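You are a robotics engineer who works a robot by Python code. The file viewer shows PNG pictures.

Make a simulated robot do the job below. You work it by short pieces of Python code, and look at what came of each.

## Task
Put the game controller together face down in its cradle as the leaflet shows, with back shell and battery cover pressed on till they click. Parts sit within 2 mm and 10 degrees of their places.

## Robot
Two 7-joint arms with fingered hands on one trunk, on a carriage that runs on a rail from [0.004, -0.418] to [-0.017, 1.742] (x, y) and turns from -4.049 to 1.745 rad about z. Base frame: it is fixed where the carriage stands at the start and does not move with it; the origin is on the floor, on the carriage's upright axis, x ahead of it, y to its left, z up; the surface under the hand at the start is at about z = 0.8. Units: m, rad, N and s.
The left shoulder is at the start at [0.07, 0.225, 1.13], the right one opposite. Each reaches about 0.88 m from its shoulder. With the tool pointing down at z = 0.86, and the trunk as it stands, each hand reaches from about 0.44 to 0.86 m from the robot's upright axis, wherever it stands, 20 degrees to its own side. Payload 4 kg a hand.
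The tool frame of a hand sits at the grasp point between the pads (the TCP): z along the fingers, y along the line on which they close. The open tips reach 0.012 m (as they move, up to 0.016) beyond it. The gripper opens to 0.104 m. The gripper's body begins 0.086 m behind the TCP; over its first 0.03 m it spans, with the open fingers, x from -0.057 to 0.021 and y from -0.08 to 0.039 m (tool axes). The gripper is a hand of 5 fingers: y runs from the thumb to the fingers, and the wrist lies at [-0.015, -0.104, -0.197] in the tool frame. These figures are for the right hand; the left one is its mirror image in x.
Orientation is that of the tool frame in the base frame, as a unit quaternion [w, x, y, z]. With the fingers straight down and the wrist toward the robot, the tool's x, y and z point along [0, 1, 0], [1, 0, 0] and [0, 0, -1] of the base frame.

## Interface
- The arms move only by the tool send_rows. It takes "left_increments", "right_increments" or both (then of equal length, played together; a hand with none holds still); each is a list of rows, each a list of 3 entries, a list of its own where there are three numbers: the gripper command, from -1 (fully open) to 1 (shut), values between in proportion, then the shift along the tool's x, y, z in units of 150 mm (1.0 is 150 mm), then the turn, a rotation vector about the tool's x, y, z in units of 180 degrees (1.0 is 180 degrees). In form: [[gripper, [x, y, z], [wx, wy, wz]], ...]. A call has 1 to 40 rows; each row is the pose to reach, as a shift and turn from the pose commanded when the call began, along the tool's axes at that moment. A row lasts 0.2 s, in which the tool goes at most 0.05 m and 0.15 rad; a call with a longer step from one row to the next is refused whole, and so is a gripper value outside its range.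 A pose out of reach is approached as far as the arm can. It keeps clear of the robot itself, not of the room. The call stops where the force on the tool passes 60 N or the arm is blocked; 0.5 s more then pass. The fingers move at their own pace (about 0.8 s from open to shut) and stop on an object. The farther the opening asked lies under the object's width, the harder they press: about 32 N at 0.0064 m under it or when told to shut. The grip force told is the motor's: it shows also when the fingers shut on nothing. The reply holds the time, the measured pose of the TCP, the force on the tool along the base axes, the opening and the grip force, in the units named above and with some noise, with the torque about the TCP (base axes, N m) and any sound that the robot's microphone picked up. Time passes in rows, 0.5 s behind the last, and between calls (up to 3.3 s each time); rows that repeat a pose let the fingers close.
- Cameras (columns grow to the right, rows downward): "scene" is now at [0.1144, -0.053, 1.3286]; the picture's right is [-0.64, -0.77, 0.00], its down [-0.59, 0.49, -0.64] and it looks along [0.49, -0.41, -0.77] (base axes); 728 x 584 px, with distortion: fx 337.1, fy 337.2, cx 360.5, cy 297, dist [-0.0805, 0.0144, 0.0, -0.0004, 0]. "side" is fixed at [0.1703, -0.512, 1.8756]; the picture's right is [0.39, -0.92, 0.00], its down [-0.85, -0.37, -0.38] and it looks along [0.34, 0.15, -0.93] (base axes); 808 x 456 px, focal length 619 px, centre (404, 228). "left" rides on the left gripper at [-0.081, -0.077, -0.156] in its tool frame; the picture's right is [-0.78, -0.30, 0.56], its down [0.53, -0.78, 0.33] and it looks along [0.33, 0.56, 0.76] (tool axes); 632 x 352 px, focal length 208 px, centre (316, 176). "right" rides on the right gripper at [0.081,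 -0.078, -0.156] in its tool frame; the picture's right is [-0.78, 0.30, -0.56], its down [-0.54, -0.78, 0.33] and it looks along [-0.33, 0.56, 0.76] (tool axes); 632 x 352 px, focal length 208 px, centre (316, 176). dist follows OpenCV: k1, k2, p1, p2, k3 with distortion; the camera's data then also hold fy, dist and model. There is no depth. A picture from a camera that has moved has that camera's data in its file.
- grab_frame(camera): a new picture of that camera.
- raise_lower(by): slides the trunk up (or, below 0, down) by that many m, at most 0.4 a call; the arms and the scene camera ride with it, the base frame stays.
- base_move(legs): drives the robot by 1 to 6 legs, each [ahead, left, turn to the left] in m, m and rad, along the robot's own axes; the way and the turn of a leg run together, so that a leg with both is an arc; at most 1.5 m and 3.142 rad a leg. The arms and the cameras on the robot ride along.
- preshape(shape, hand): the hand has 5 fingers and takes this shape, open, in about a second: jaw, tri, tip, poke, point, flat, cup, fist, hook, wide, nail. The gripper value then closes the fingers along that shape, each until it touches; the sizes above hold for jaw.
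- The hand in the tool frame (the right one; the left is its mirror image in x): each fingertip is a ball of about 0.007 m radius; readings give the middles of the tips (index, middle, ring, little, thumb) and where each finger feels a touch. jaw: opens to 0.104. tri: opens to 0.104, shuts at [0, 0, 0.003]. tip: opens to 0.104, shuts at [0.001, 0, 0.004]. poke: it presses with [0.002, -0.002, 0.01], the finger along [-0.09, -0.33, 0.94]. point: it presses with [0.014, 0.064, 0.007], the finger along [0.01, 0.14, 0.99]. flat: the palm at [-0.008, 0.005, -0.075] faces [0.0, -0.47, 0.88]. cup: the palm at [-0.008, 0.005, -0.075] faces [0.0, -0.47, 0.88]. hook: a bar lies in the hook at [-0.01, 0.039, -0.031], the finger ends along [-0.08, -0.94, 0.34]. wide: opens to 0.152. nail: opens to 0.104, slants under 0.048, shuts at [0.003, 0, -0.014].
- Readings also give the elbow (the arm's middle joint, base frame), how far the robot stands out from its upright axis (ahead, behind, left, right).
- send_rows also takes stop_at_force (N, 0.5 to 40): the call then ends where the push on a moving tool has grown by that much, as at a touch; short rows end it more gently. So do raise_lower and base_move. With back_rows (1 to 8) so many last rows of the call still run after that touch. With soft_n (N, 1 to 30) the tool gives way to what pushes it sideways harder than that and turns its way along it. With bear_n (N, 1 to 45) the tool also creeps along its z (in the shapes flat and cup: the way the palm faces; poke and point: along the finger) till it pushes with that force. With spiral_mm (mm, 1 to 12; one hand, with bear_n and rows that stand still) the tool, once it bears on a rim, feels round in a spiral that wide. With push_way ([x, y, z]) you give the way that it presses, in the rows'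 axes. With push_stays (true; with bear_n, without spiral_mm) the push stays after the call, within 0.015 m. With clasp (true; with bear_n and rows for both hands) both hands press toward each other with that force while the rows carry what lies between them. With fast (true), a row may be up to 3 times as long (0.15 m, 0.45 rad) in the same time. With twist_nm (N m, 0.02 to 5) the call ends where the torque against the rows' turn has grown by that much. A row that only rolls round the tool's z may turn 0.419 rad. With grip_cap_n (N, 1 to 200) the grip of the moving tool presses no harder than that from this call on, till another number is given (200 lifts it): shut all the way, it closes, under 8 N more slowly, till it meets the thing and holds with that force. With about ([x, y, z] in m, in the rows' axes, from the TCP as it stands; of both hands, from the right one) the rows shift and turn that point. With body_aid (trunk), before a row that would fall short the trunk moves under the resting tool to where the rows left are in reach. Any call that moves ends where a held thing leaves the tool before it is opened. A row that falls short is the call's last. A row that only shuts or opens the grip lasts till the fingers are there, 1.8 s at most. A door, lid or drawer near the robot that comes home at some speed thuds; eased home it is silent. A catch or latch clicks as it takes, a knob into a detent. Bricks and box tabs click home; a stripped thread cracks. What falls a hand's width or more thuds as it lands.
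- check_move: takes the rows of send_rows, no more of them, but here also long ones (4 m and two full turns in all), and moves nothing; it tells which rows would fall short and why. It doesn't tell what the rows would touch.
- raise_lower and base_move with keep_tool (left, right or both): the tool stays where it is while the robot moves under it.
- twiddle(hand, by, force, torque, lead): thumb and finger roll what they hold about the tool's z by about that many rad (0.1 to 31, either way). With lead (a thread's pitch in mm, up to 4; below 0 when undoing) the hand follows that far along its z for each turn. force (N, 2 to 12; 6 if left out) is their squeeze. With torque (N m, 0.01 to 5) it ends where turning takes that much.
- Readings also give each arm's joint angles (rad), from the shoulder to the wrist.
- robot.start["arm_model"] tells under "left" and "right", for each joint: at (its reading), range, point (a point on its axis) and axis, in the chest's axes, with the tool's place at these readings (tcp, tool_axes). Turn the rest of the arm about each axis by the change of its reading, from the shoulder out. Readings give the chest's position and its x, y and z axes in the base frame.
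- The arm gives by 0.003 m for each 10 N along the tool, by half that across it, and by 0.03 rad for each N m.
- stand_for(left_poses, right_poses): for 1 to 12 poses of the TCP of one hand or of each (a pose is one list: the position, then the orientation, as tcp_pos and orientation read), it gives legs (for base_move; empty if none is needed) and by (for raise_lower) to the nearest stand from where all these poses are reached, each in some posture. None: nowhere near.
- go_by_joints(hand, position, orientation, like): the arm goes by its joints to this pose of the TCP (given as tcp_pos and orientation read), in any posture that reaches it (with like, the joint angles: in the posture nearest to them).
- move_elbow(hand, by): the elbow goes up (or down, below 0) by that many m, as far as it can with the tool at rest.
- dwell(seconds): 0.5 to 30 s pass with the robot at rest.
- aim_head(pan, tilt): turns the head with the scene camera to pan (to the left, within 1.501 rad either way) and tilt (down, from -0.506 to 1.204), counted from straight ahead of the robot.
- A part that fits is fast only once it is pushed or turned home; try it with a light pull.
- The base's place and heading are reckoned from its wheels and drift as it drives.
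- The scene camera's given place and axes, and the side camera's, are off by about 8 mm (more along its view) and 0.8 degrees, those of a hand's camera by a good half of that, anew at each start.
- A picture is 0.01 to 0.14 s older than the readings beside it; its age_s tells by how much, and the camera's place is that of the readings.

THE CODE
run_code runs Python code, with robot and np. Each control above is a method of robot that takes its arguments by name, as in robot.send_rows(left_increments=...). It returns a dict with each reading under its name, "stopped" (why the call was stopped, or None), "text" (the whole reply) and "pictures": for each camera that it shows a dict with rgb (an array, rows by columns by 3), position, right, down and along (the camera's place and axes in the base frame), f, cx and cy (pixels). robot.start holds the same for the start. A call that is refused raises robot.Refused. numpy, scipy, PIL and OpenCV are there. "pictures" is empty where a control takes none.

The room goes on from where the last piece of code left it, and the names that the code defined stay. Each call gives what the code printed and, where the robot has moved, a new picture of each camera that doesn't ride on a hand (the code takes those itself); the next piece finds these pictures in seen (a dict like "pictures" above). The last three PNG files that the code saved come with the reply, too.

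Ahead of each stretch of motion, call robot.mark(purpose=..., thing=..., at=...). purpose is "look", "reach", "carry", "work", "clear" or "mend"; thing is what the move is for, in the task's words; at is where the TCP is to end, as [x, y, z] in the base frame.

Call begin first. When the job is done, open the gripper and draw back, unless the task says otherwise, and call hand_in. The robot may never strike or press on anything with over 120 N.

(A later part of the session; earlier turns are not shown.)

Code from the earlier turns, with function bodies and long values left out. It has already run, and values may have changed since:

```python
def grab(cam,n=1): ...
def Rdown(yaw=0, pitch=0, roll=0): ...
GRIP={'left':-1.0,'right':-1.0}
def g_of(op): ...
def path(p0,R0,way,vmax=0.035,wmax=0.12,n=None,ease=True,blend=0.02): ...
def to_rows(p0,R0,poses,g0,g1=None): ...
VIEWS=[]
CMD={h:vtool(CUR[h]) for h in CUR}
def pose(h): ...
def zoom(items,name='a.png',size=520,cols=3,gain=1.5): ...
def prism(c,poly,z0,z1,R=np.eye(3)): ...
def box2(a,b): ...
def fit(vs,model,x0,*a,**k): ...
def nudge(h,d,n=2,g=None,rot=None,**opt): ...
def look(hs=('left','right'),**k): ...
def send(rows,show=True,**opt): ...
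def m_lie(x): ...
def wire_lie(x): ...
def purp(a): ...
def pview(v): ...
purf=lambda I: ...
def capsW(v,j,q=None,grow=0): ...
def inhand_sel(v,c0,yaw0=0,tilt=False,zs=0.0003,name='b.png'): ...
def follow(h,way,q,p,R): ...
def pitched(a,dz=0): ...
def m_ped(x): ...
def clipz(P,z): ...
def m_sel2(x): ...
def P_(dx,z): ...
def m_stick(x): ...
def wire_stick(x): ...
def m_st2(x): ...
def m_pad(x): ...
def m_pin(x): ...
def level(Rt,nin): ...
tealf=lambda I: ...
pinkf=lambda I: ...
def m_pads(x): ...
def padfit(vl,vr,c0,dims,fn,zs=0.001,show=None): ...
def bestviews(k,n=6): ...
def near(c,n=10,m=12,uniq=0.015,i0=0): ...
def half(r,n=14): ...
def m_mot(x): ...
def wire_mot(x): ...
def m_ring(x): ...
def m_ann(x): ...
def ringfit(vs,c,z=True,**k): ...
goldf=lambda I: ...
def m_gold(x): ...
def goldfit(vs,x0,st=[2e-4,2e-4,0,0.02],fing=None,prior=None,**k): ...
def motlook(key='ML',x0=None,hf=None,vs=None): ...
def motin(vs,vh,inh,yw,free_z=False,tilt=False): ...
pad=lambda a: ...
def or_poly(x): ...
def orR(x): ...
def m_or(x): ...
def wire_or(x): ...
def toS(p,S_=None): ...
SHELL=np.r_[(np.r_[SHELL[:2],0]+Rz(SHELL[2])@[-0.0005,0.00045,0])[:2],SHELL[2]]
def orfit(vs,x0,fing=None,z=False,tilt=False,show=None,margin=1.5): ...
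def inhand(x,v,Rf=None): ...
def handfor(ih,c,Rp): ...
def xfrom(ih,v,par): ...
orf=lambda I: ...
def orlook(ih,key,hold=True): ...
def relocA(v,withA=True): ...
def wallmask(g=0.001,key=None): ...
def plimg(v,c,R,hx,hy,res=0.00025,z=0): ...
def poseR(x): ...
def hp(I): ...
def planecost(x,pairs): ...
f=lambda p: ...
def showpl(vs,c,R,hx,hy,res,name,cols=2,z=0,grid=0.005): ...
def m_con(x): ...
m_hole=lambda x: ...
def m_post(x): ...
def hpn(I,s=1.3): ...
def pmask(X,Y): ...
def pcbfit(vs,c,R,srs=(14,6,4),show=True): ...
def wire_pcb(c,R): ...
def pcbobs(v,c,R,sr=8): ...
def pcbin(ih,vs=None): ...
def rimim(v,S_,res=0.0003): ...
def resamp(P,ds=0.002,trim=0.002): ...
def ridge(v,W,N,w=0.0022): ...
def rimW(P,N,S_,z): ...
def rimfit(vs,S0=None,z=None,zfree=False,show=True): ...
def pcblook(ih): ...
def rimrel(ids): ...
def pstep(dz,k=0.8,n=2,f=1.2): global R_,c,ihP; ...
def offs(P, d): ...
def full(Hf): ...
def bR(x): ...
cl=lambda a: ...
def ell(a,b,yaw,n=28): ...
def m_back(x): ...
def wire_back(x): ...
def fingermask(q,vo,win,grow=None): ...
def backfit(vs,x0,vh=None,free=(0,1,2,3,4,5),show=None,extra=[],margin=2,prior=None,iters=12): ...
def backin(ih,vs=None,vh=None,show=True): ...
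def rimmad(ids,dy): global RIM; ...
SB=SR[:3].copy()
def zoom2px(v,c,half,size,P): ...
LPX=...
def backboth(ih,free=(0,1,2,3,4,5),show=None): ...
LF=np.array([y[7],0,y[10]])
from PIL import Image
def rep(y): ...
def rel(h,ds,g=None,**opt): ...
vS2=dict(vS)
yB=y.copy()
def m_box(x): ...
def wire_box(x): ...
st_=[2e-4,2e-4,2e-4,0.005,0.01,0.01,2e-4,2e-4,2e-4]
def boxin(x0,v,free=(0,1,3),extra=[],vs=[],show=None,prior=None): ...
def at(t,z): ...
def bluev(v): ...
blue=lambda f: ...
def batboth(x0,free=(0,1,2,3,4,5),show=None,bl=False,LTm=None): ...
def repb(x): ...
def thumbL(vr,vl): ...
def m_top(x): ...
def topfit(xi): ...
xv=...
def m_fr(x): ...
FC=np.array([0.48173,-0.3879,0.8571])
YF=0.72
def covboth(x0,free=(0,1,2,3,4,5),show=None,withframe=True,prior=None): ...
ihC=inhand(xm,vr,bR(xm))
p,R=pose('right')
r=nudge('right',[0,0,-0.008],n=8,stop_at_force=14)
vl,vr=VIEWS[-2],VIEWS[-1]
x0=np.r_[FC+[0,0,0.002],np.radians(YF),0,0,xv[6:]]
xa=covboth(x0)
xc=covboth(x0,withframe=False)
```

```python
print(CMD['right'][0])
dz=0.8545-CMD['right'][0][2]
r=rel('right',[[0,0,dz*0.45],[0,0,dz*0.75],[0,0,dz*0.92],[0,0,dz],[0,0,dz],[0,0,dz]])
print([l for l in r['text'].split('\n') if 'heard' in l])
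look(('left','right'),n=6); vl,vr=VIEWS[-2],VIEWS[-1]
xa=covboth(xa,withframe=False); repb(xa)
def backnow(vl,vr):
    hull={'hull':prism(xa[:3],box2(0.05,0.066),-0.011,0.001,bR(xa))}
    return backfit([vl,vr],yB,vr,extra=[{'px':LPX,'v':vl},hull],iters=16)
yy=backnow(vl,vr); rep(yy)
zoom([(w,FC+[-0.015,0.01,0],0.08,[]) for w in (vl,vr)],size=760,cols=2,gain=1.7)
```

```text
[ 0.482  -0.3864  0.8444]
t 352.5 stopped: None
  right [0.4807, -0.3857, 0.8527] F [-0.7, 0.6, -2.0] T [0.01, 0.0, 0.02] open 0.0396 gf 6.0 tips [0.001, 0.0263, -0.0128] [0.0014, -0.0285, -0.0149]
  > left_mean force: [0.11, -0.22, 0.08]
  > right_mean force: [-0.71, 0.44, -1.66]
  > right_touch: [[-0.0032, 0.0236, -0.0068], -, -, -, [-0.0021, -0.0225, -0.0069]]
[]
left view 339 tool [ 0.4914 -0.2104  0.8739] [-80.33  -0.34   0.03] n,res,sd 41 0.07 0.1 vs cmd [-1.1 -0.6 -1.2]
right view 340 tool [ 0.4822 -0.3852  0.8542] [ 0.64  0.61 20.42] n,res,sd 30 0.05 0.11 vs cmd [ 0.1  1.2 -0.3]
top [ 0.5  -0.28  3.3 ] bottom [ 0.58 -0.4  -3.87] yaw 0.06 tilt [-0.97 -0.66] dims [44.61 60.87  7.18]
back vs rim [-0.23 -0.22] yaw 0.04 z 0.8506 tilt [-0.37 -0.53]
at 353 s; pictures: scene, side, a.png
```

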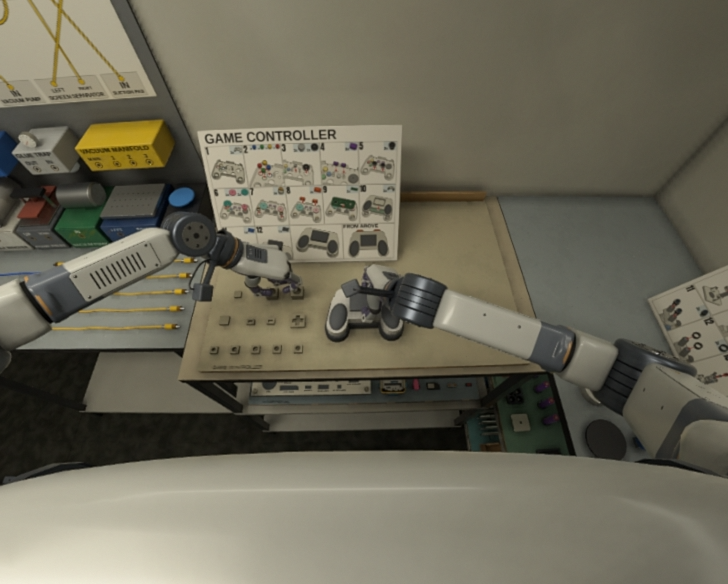

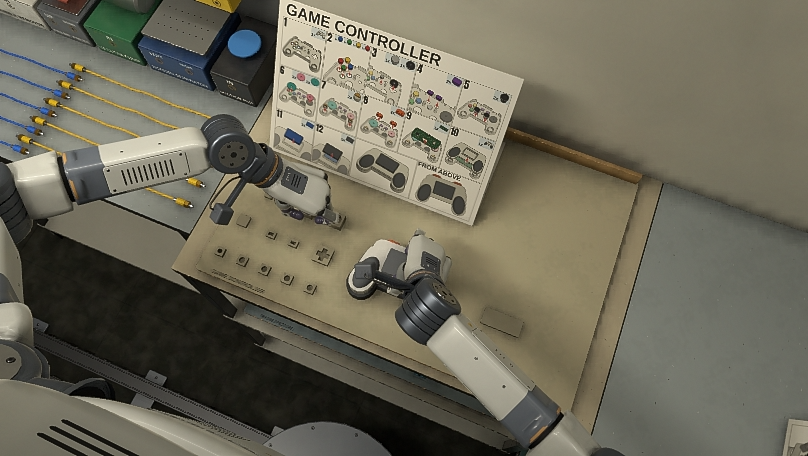

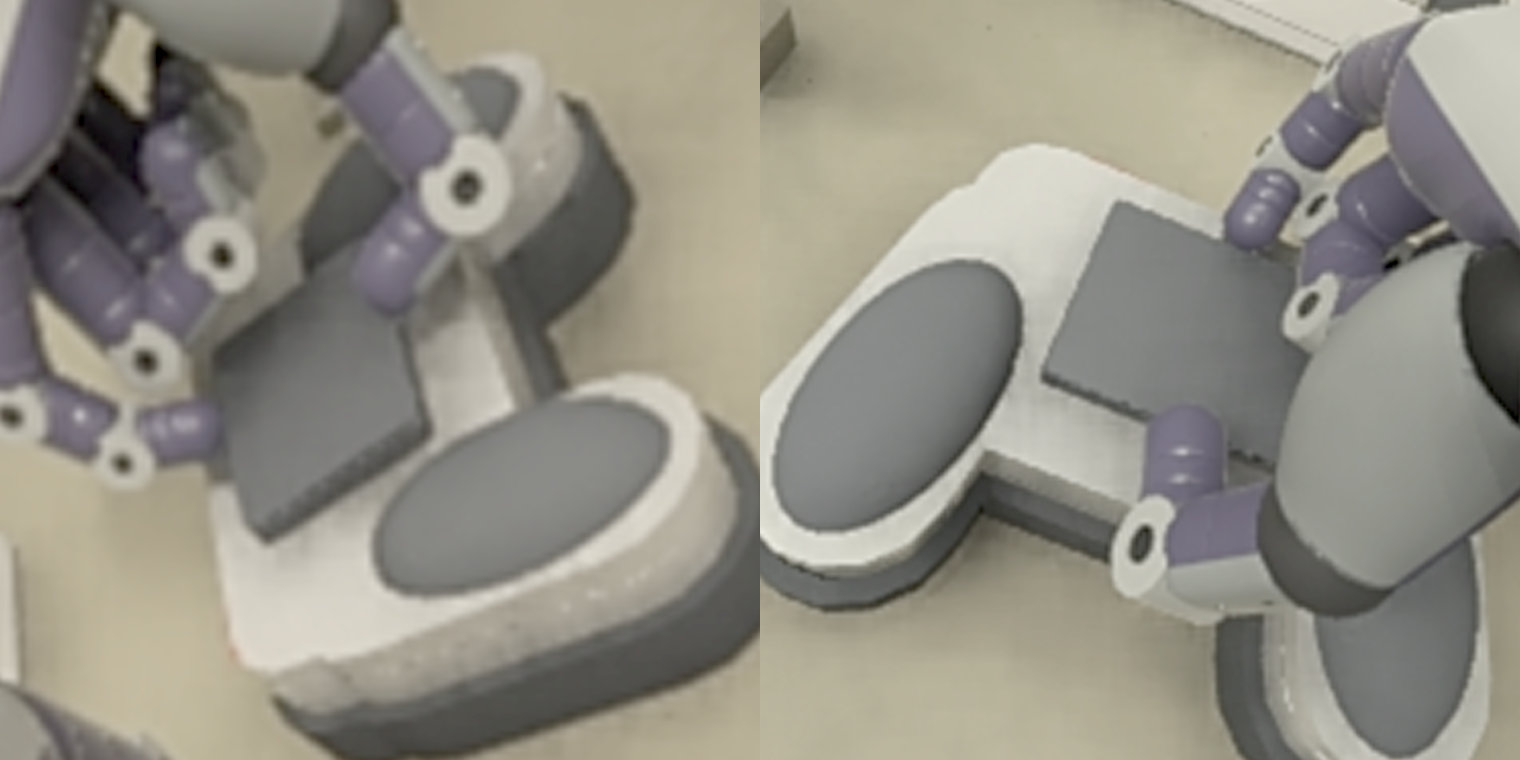

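```python
r=rel('right',[[0.0001,0.0001,-0.003],[0.0001,0.0001,-0.0055]])
look(('left','right'),n=6); vl,vr=VIEWS[-2],VIEWS[-1]
xa=covboth(np.r_[FC+[0,0,0.002],np.radians(YF),0,0,xv[6:]],withframe=False); repb(xa)
yy=backnow(vl,vr); rep(yy)
```

```text
t 353.4 stopped: None
  right [0.481, -0.3857, 0.8508] F [-0.4, 0.1, 4.6] T [-0.02, 0.02, 0.01] open 0.04 gf 6.7 tips [0.001, 0.0263, -0.0128] [0.0022, -0.0285, -0.0148]
  > right_touch: [[-0.0032, 0.0234, -0.0079], -, -, -, [-0.0021, -0.0214, -0.008]]
left view 341 tool [ 0.4909 -0.2106  0.8742] [-80.32  -0.33   0.08] n,res,sd 42 0.08 0.1 vs cmd [-1.6 -0.8 -0.9]
right view 342 tool [ 0.4823 -0.3853  0.8518] [ 0.7   0.43 20.49] n,res,sd 29 0.04 0.1 vs cmd [0.2 1.  2.8]
top [ 0.78 -0.22  1.36] bottom [ 0.8  -0.28 -5.81] yaw 0.35 tilt [-0.43 -0.22] dims [44.61 60.87  7.18]
back vs rim [-0.14 -0.18] yaw -0.1 z 0.8488 tilt [-0.36 -0.02]
at 353 s; pictures: scene, side
```

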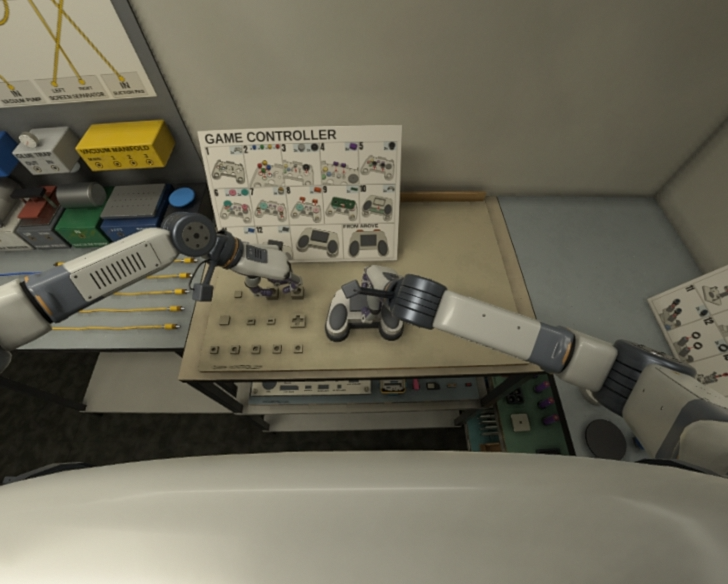

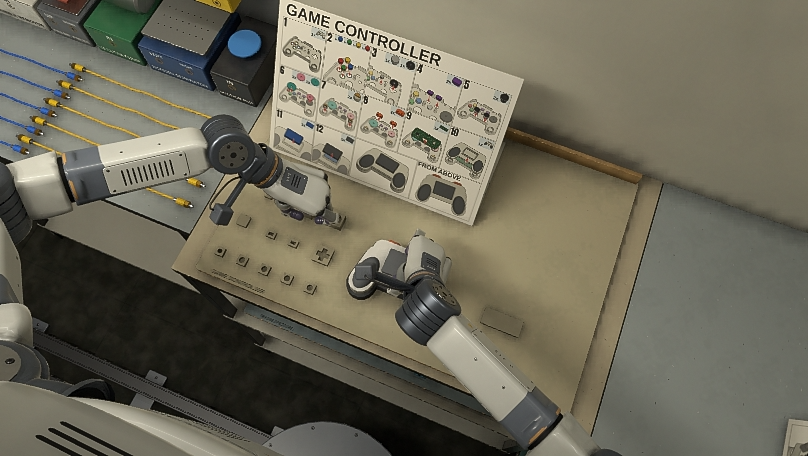

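```python
p,R=pose('right'); pl,Rl=pose('left')
endR=np.array([0.45,-0.52,0.96]); endL=np.array([0.46,-0.17,0.96])
robot.mark(purpose='clear',thing='battery cover',at=[float(a) for a in endR])
pre=[(p+[0,0,z_],R) for z_ in (0.002,0.0035,0.007)]
post=path(p+[0,0,0.007],R,[(p+[0,-0.004,0.05],R),(endR,Rdown(8,0,12))],vmax=0.03)
rr=to_rows(p,R,pre+post,g_of(0.049))
for row,(pp,_) in zip(rr,pre+post):
    if pp[2]>p[2]+0.04: row[0]=-1.0
pL=[(pl,Rl)]*3+path(pl,Rl,[(endL,Rl)],n=len(post))
rl=to_rows(pl,Rl,pL,GRIP['left'])
for row,(pp,_) in zip(rl,pL):
    if pp[2]>pl[2]+0.025: row[0]=-1.0
t=robot.check_move(left_increments=rl,right_increments=rr)['text']; print(len(rr),t)
if t.startswith('every row'):
    r=send({'left_increments':rl,'right_increments':rr}); print([l for l in r['text'].split('\n') if 'heard' in l])
    look(('left','right'),n=6); vl,vr=VIEWS[-2],VIEWS[-1]
    s=grab('side',8); vS6=dict(vS2); vS6['p']=dict(s)
    zoom([(w,np.r_[SB[:2],0.845]+[-0.012,0,0],0.11,[]) for w in (vS6,vl,vr)],size=620,cols=3,gain=1.4)
```

```text
12 every row is in reach
left fingertips at the last pose, as now bent (base frame): [[0.461, -0.187, 0.975], [0.469, -0.164, 1.008], [0.484, -0.158, 1.017], [0.495, -0.155, 1.022], [0.456, -0.153, 0.976]]
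right fingertips at the last pose, as now bent (base frame): [[0.478, -0.518, 0.969], [0.452, -0.541, 1.012], [0.452, -0.558, 1.015], [0.452, -0.571, 1.018], [0.423, -0.525, 0.972]]
t 356.4 stopped: None
  left [0.4604, -0.1685, 0.9611] F [-0.2, 0.5, 1.2] T [-0.01, 0.03, 0.01] open 0.0976 gf 0.2 tips [-0.0004, 0.0585, 0.0019] [0.0004, -0.0587, 0.0009]
  right [0.4521, -0.5201, 0.9564] F [-0.3, -1.0, -0.1] T [-0.03, -0.01, 0.02] open 0.0949 gf 0.1 tips [0.0006, 0.0565, 0.0031] [0.0001, -0.0592, 0.0011]
[]
left view 343 tool [ 0.4602 -0.1696  0.9602] [-80.32  -0.31   0.02] n,res,sd 47 0.11 0.14 vs cmd [-2.5  0.2 -1.4]
right view 344 tool [ 0.4522 -0.5195  0.9578] [ 8.17  0.21 11.64] n,res,sd 39 0.06 0.15 vs cmd [2.2 1.3 0.3]
at 359 s; pictures: scene, side, a.png
```

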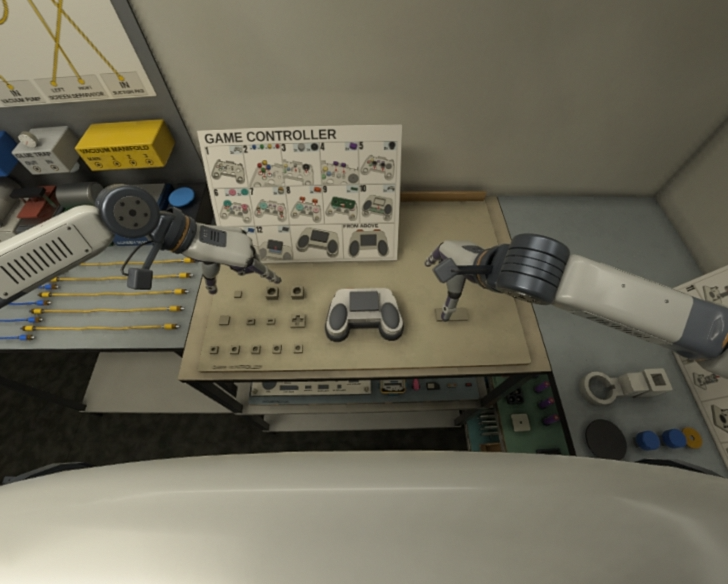

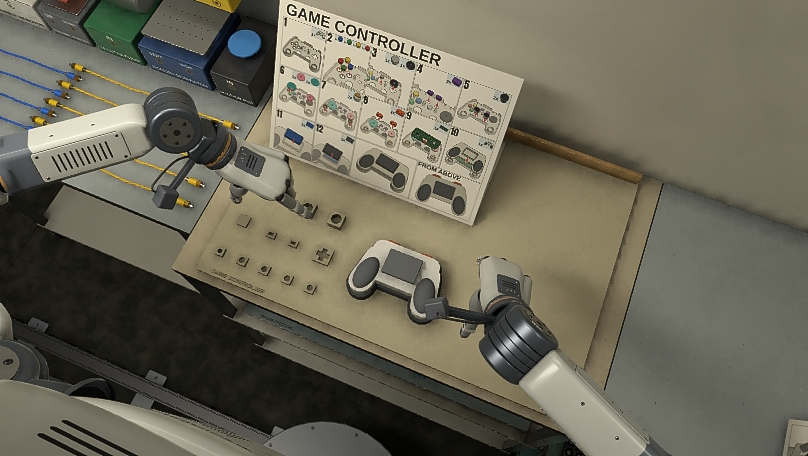

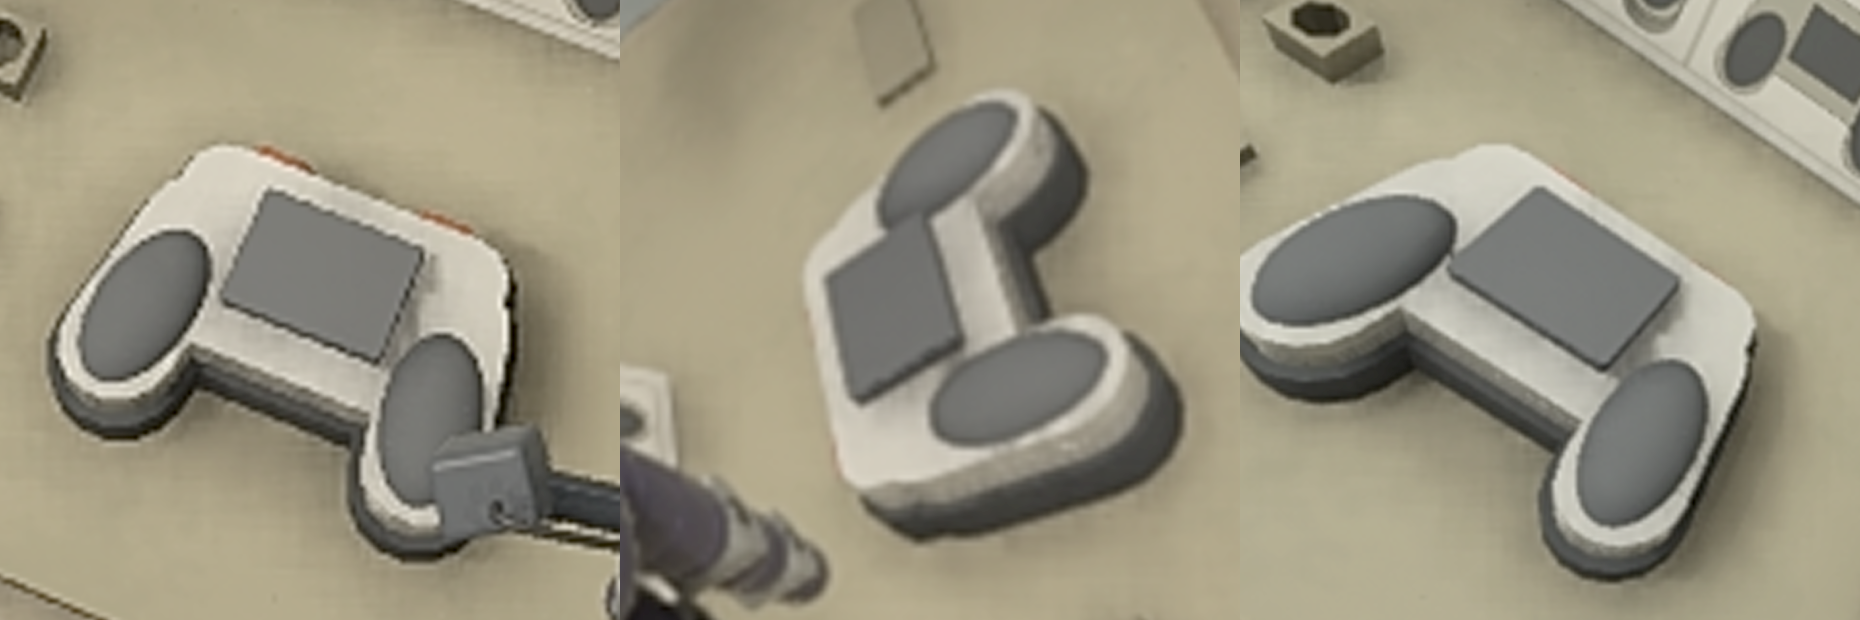

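```python
s9=np.array(st_); s9[6:]=0
xz=fit([vl,vr,vS6],m_box,xa,s9,margin=2,iters=20,verbose=False); repb(xz)
hull={'hull':prism(xz[:3],box2(0.05,0.066),-0.011,0.001,bR(xz))}
yz=backfit([vl,vr],yB,None,extra=[hull],iters=16); rep(yz)
print('cover vs frame on the back',((xz[:3]-(yz[:3]+bR(yz)@LF))*1000).round(2),round(np.degrees(xz[3]-yz[3]),2))
print('controller vs its first place in the cradle',((yz[:2]-np.array(SHELL[:2]))*1000).round(2),round(np.degrees(yz[3])-SHELL[2],2))
Image.fromarray(np.vstack([vl['p']['rgb'],vr['p']['rgb']])).resize((1264,1408),Image.LANCZOS).save('a.png')
```

```text
top [ 0.59 -0.27  1.24] bottom [ 0.5  -0.27 -5.94] yaw 0.12 tilt [-0.01  0.78] dims [44.61 60.87  7.18]
back vs rim [-0.13 -0.06] yaw 0.04 z 0.8487 tilt [-0.05  0.21]
cover vs frame on the back [ 0.81 -0.22  0.53] 0.24
controller vs its first place in the cradle [ 0.28 -0.18] 0.11
at 359 s; pictures: a.png
```

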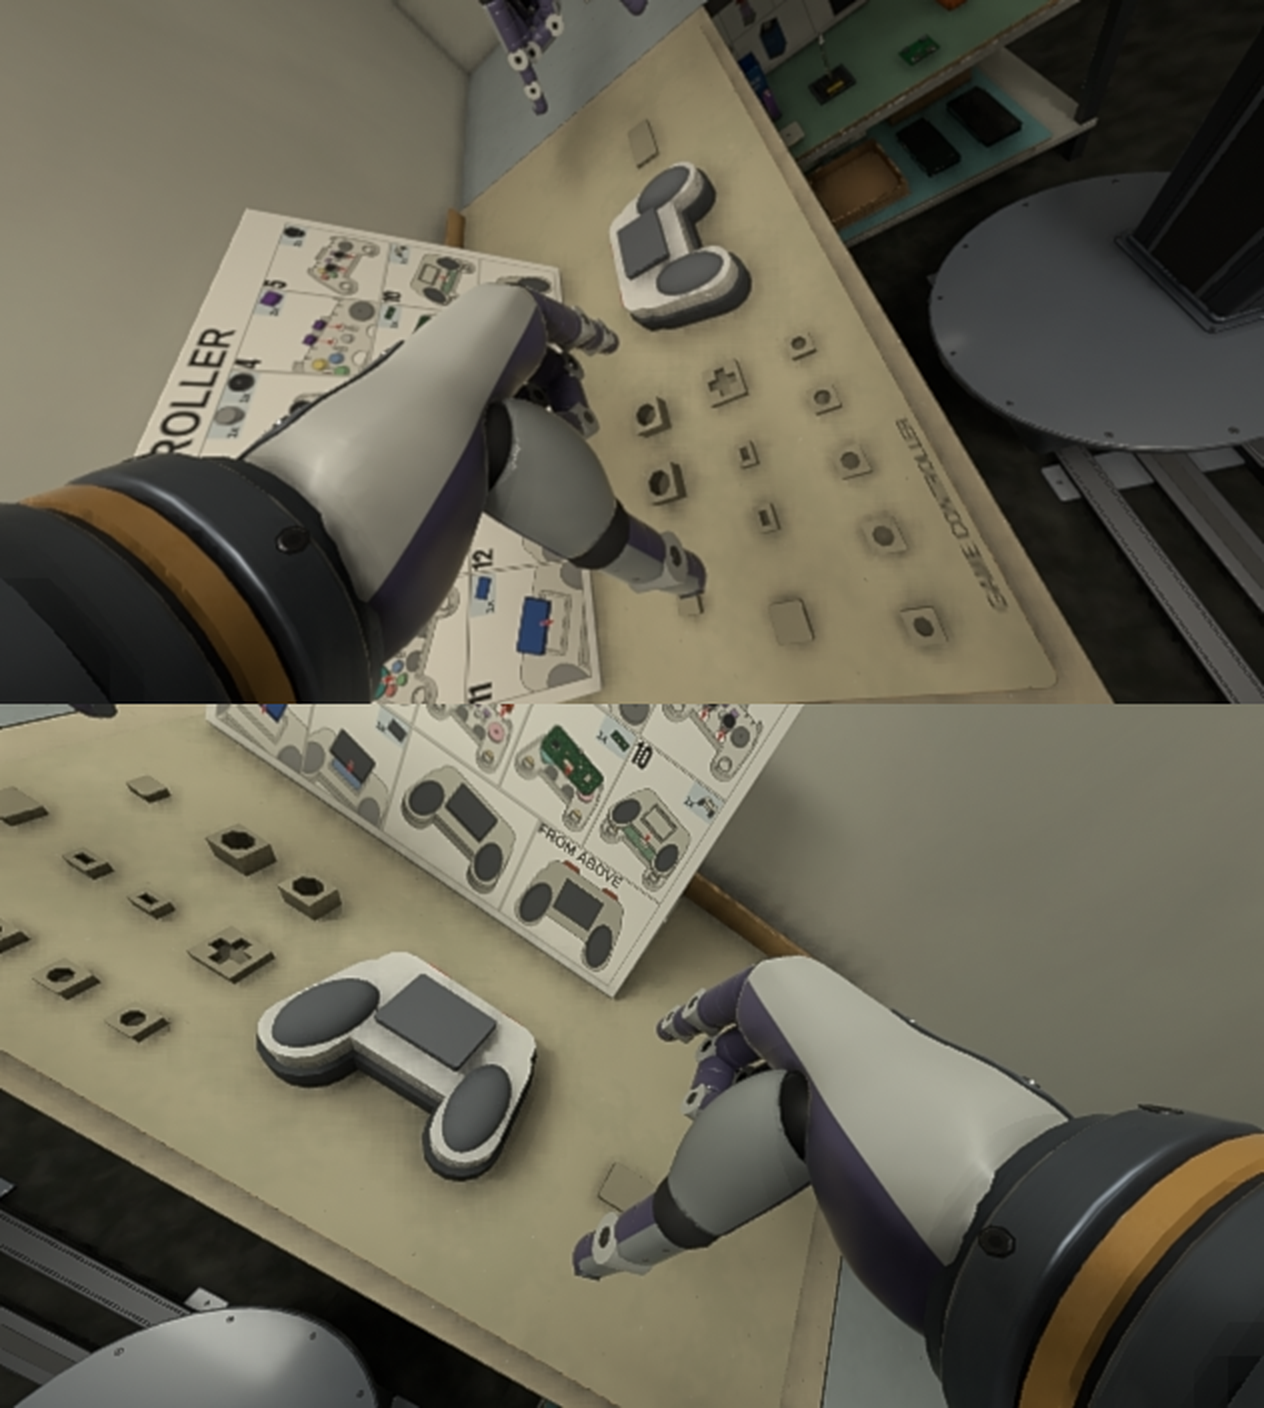

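Request:
hand_in()

```text
Handed in.
```

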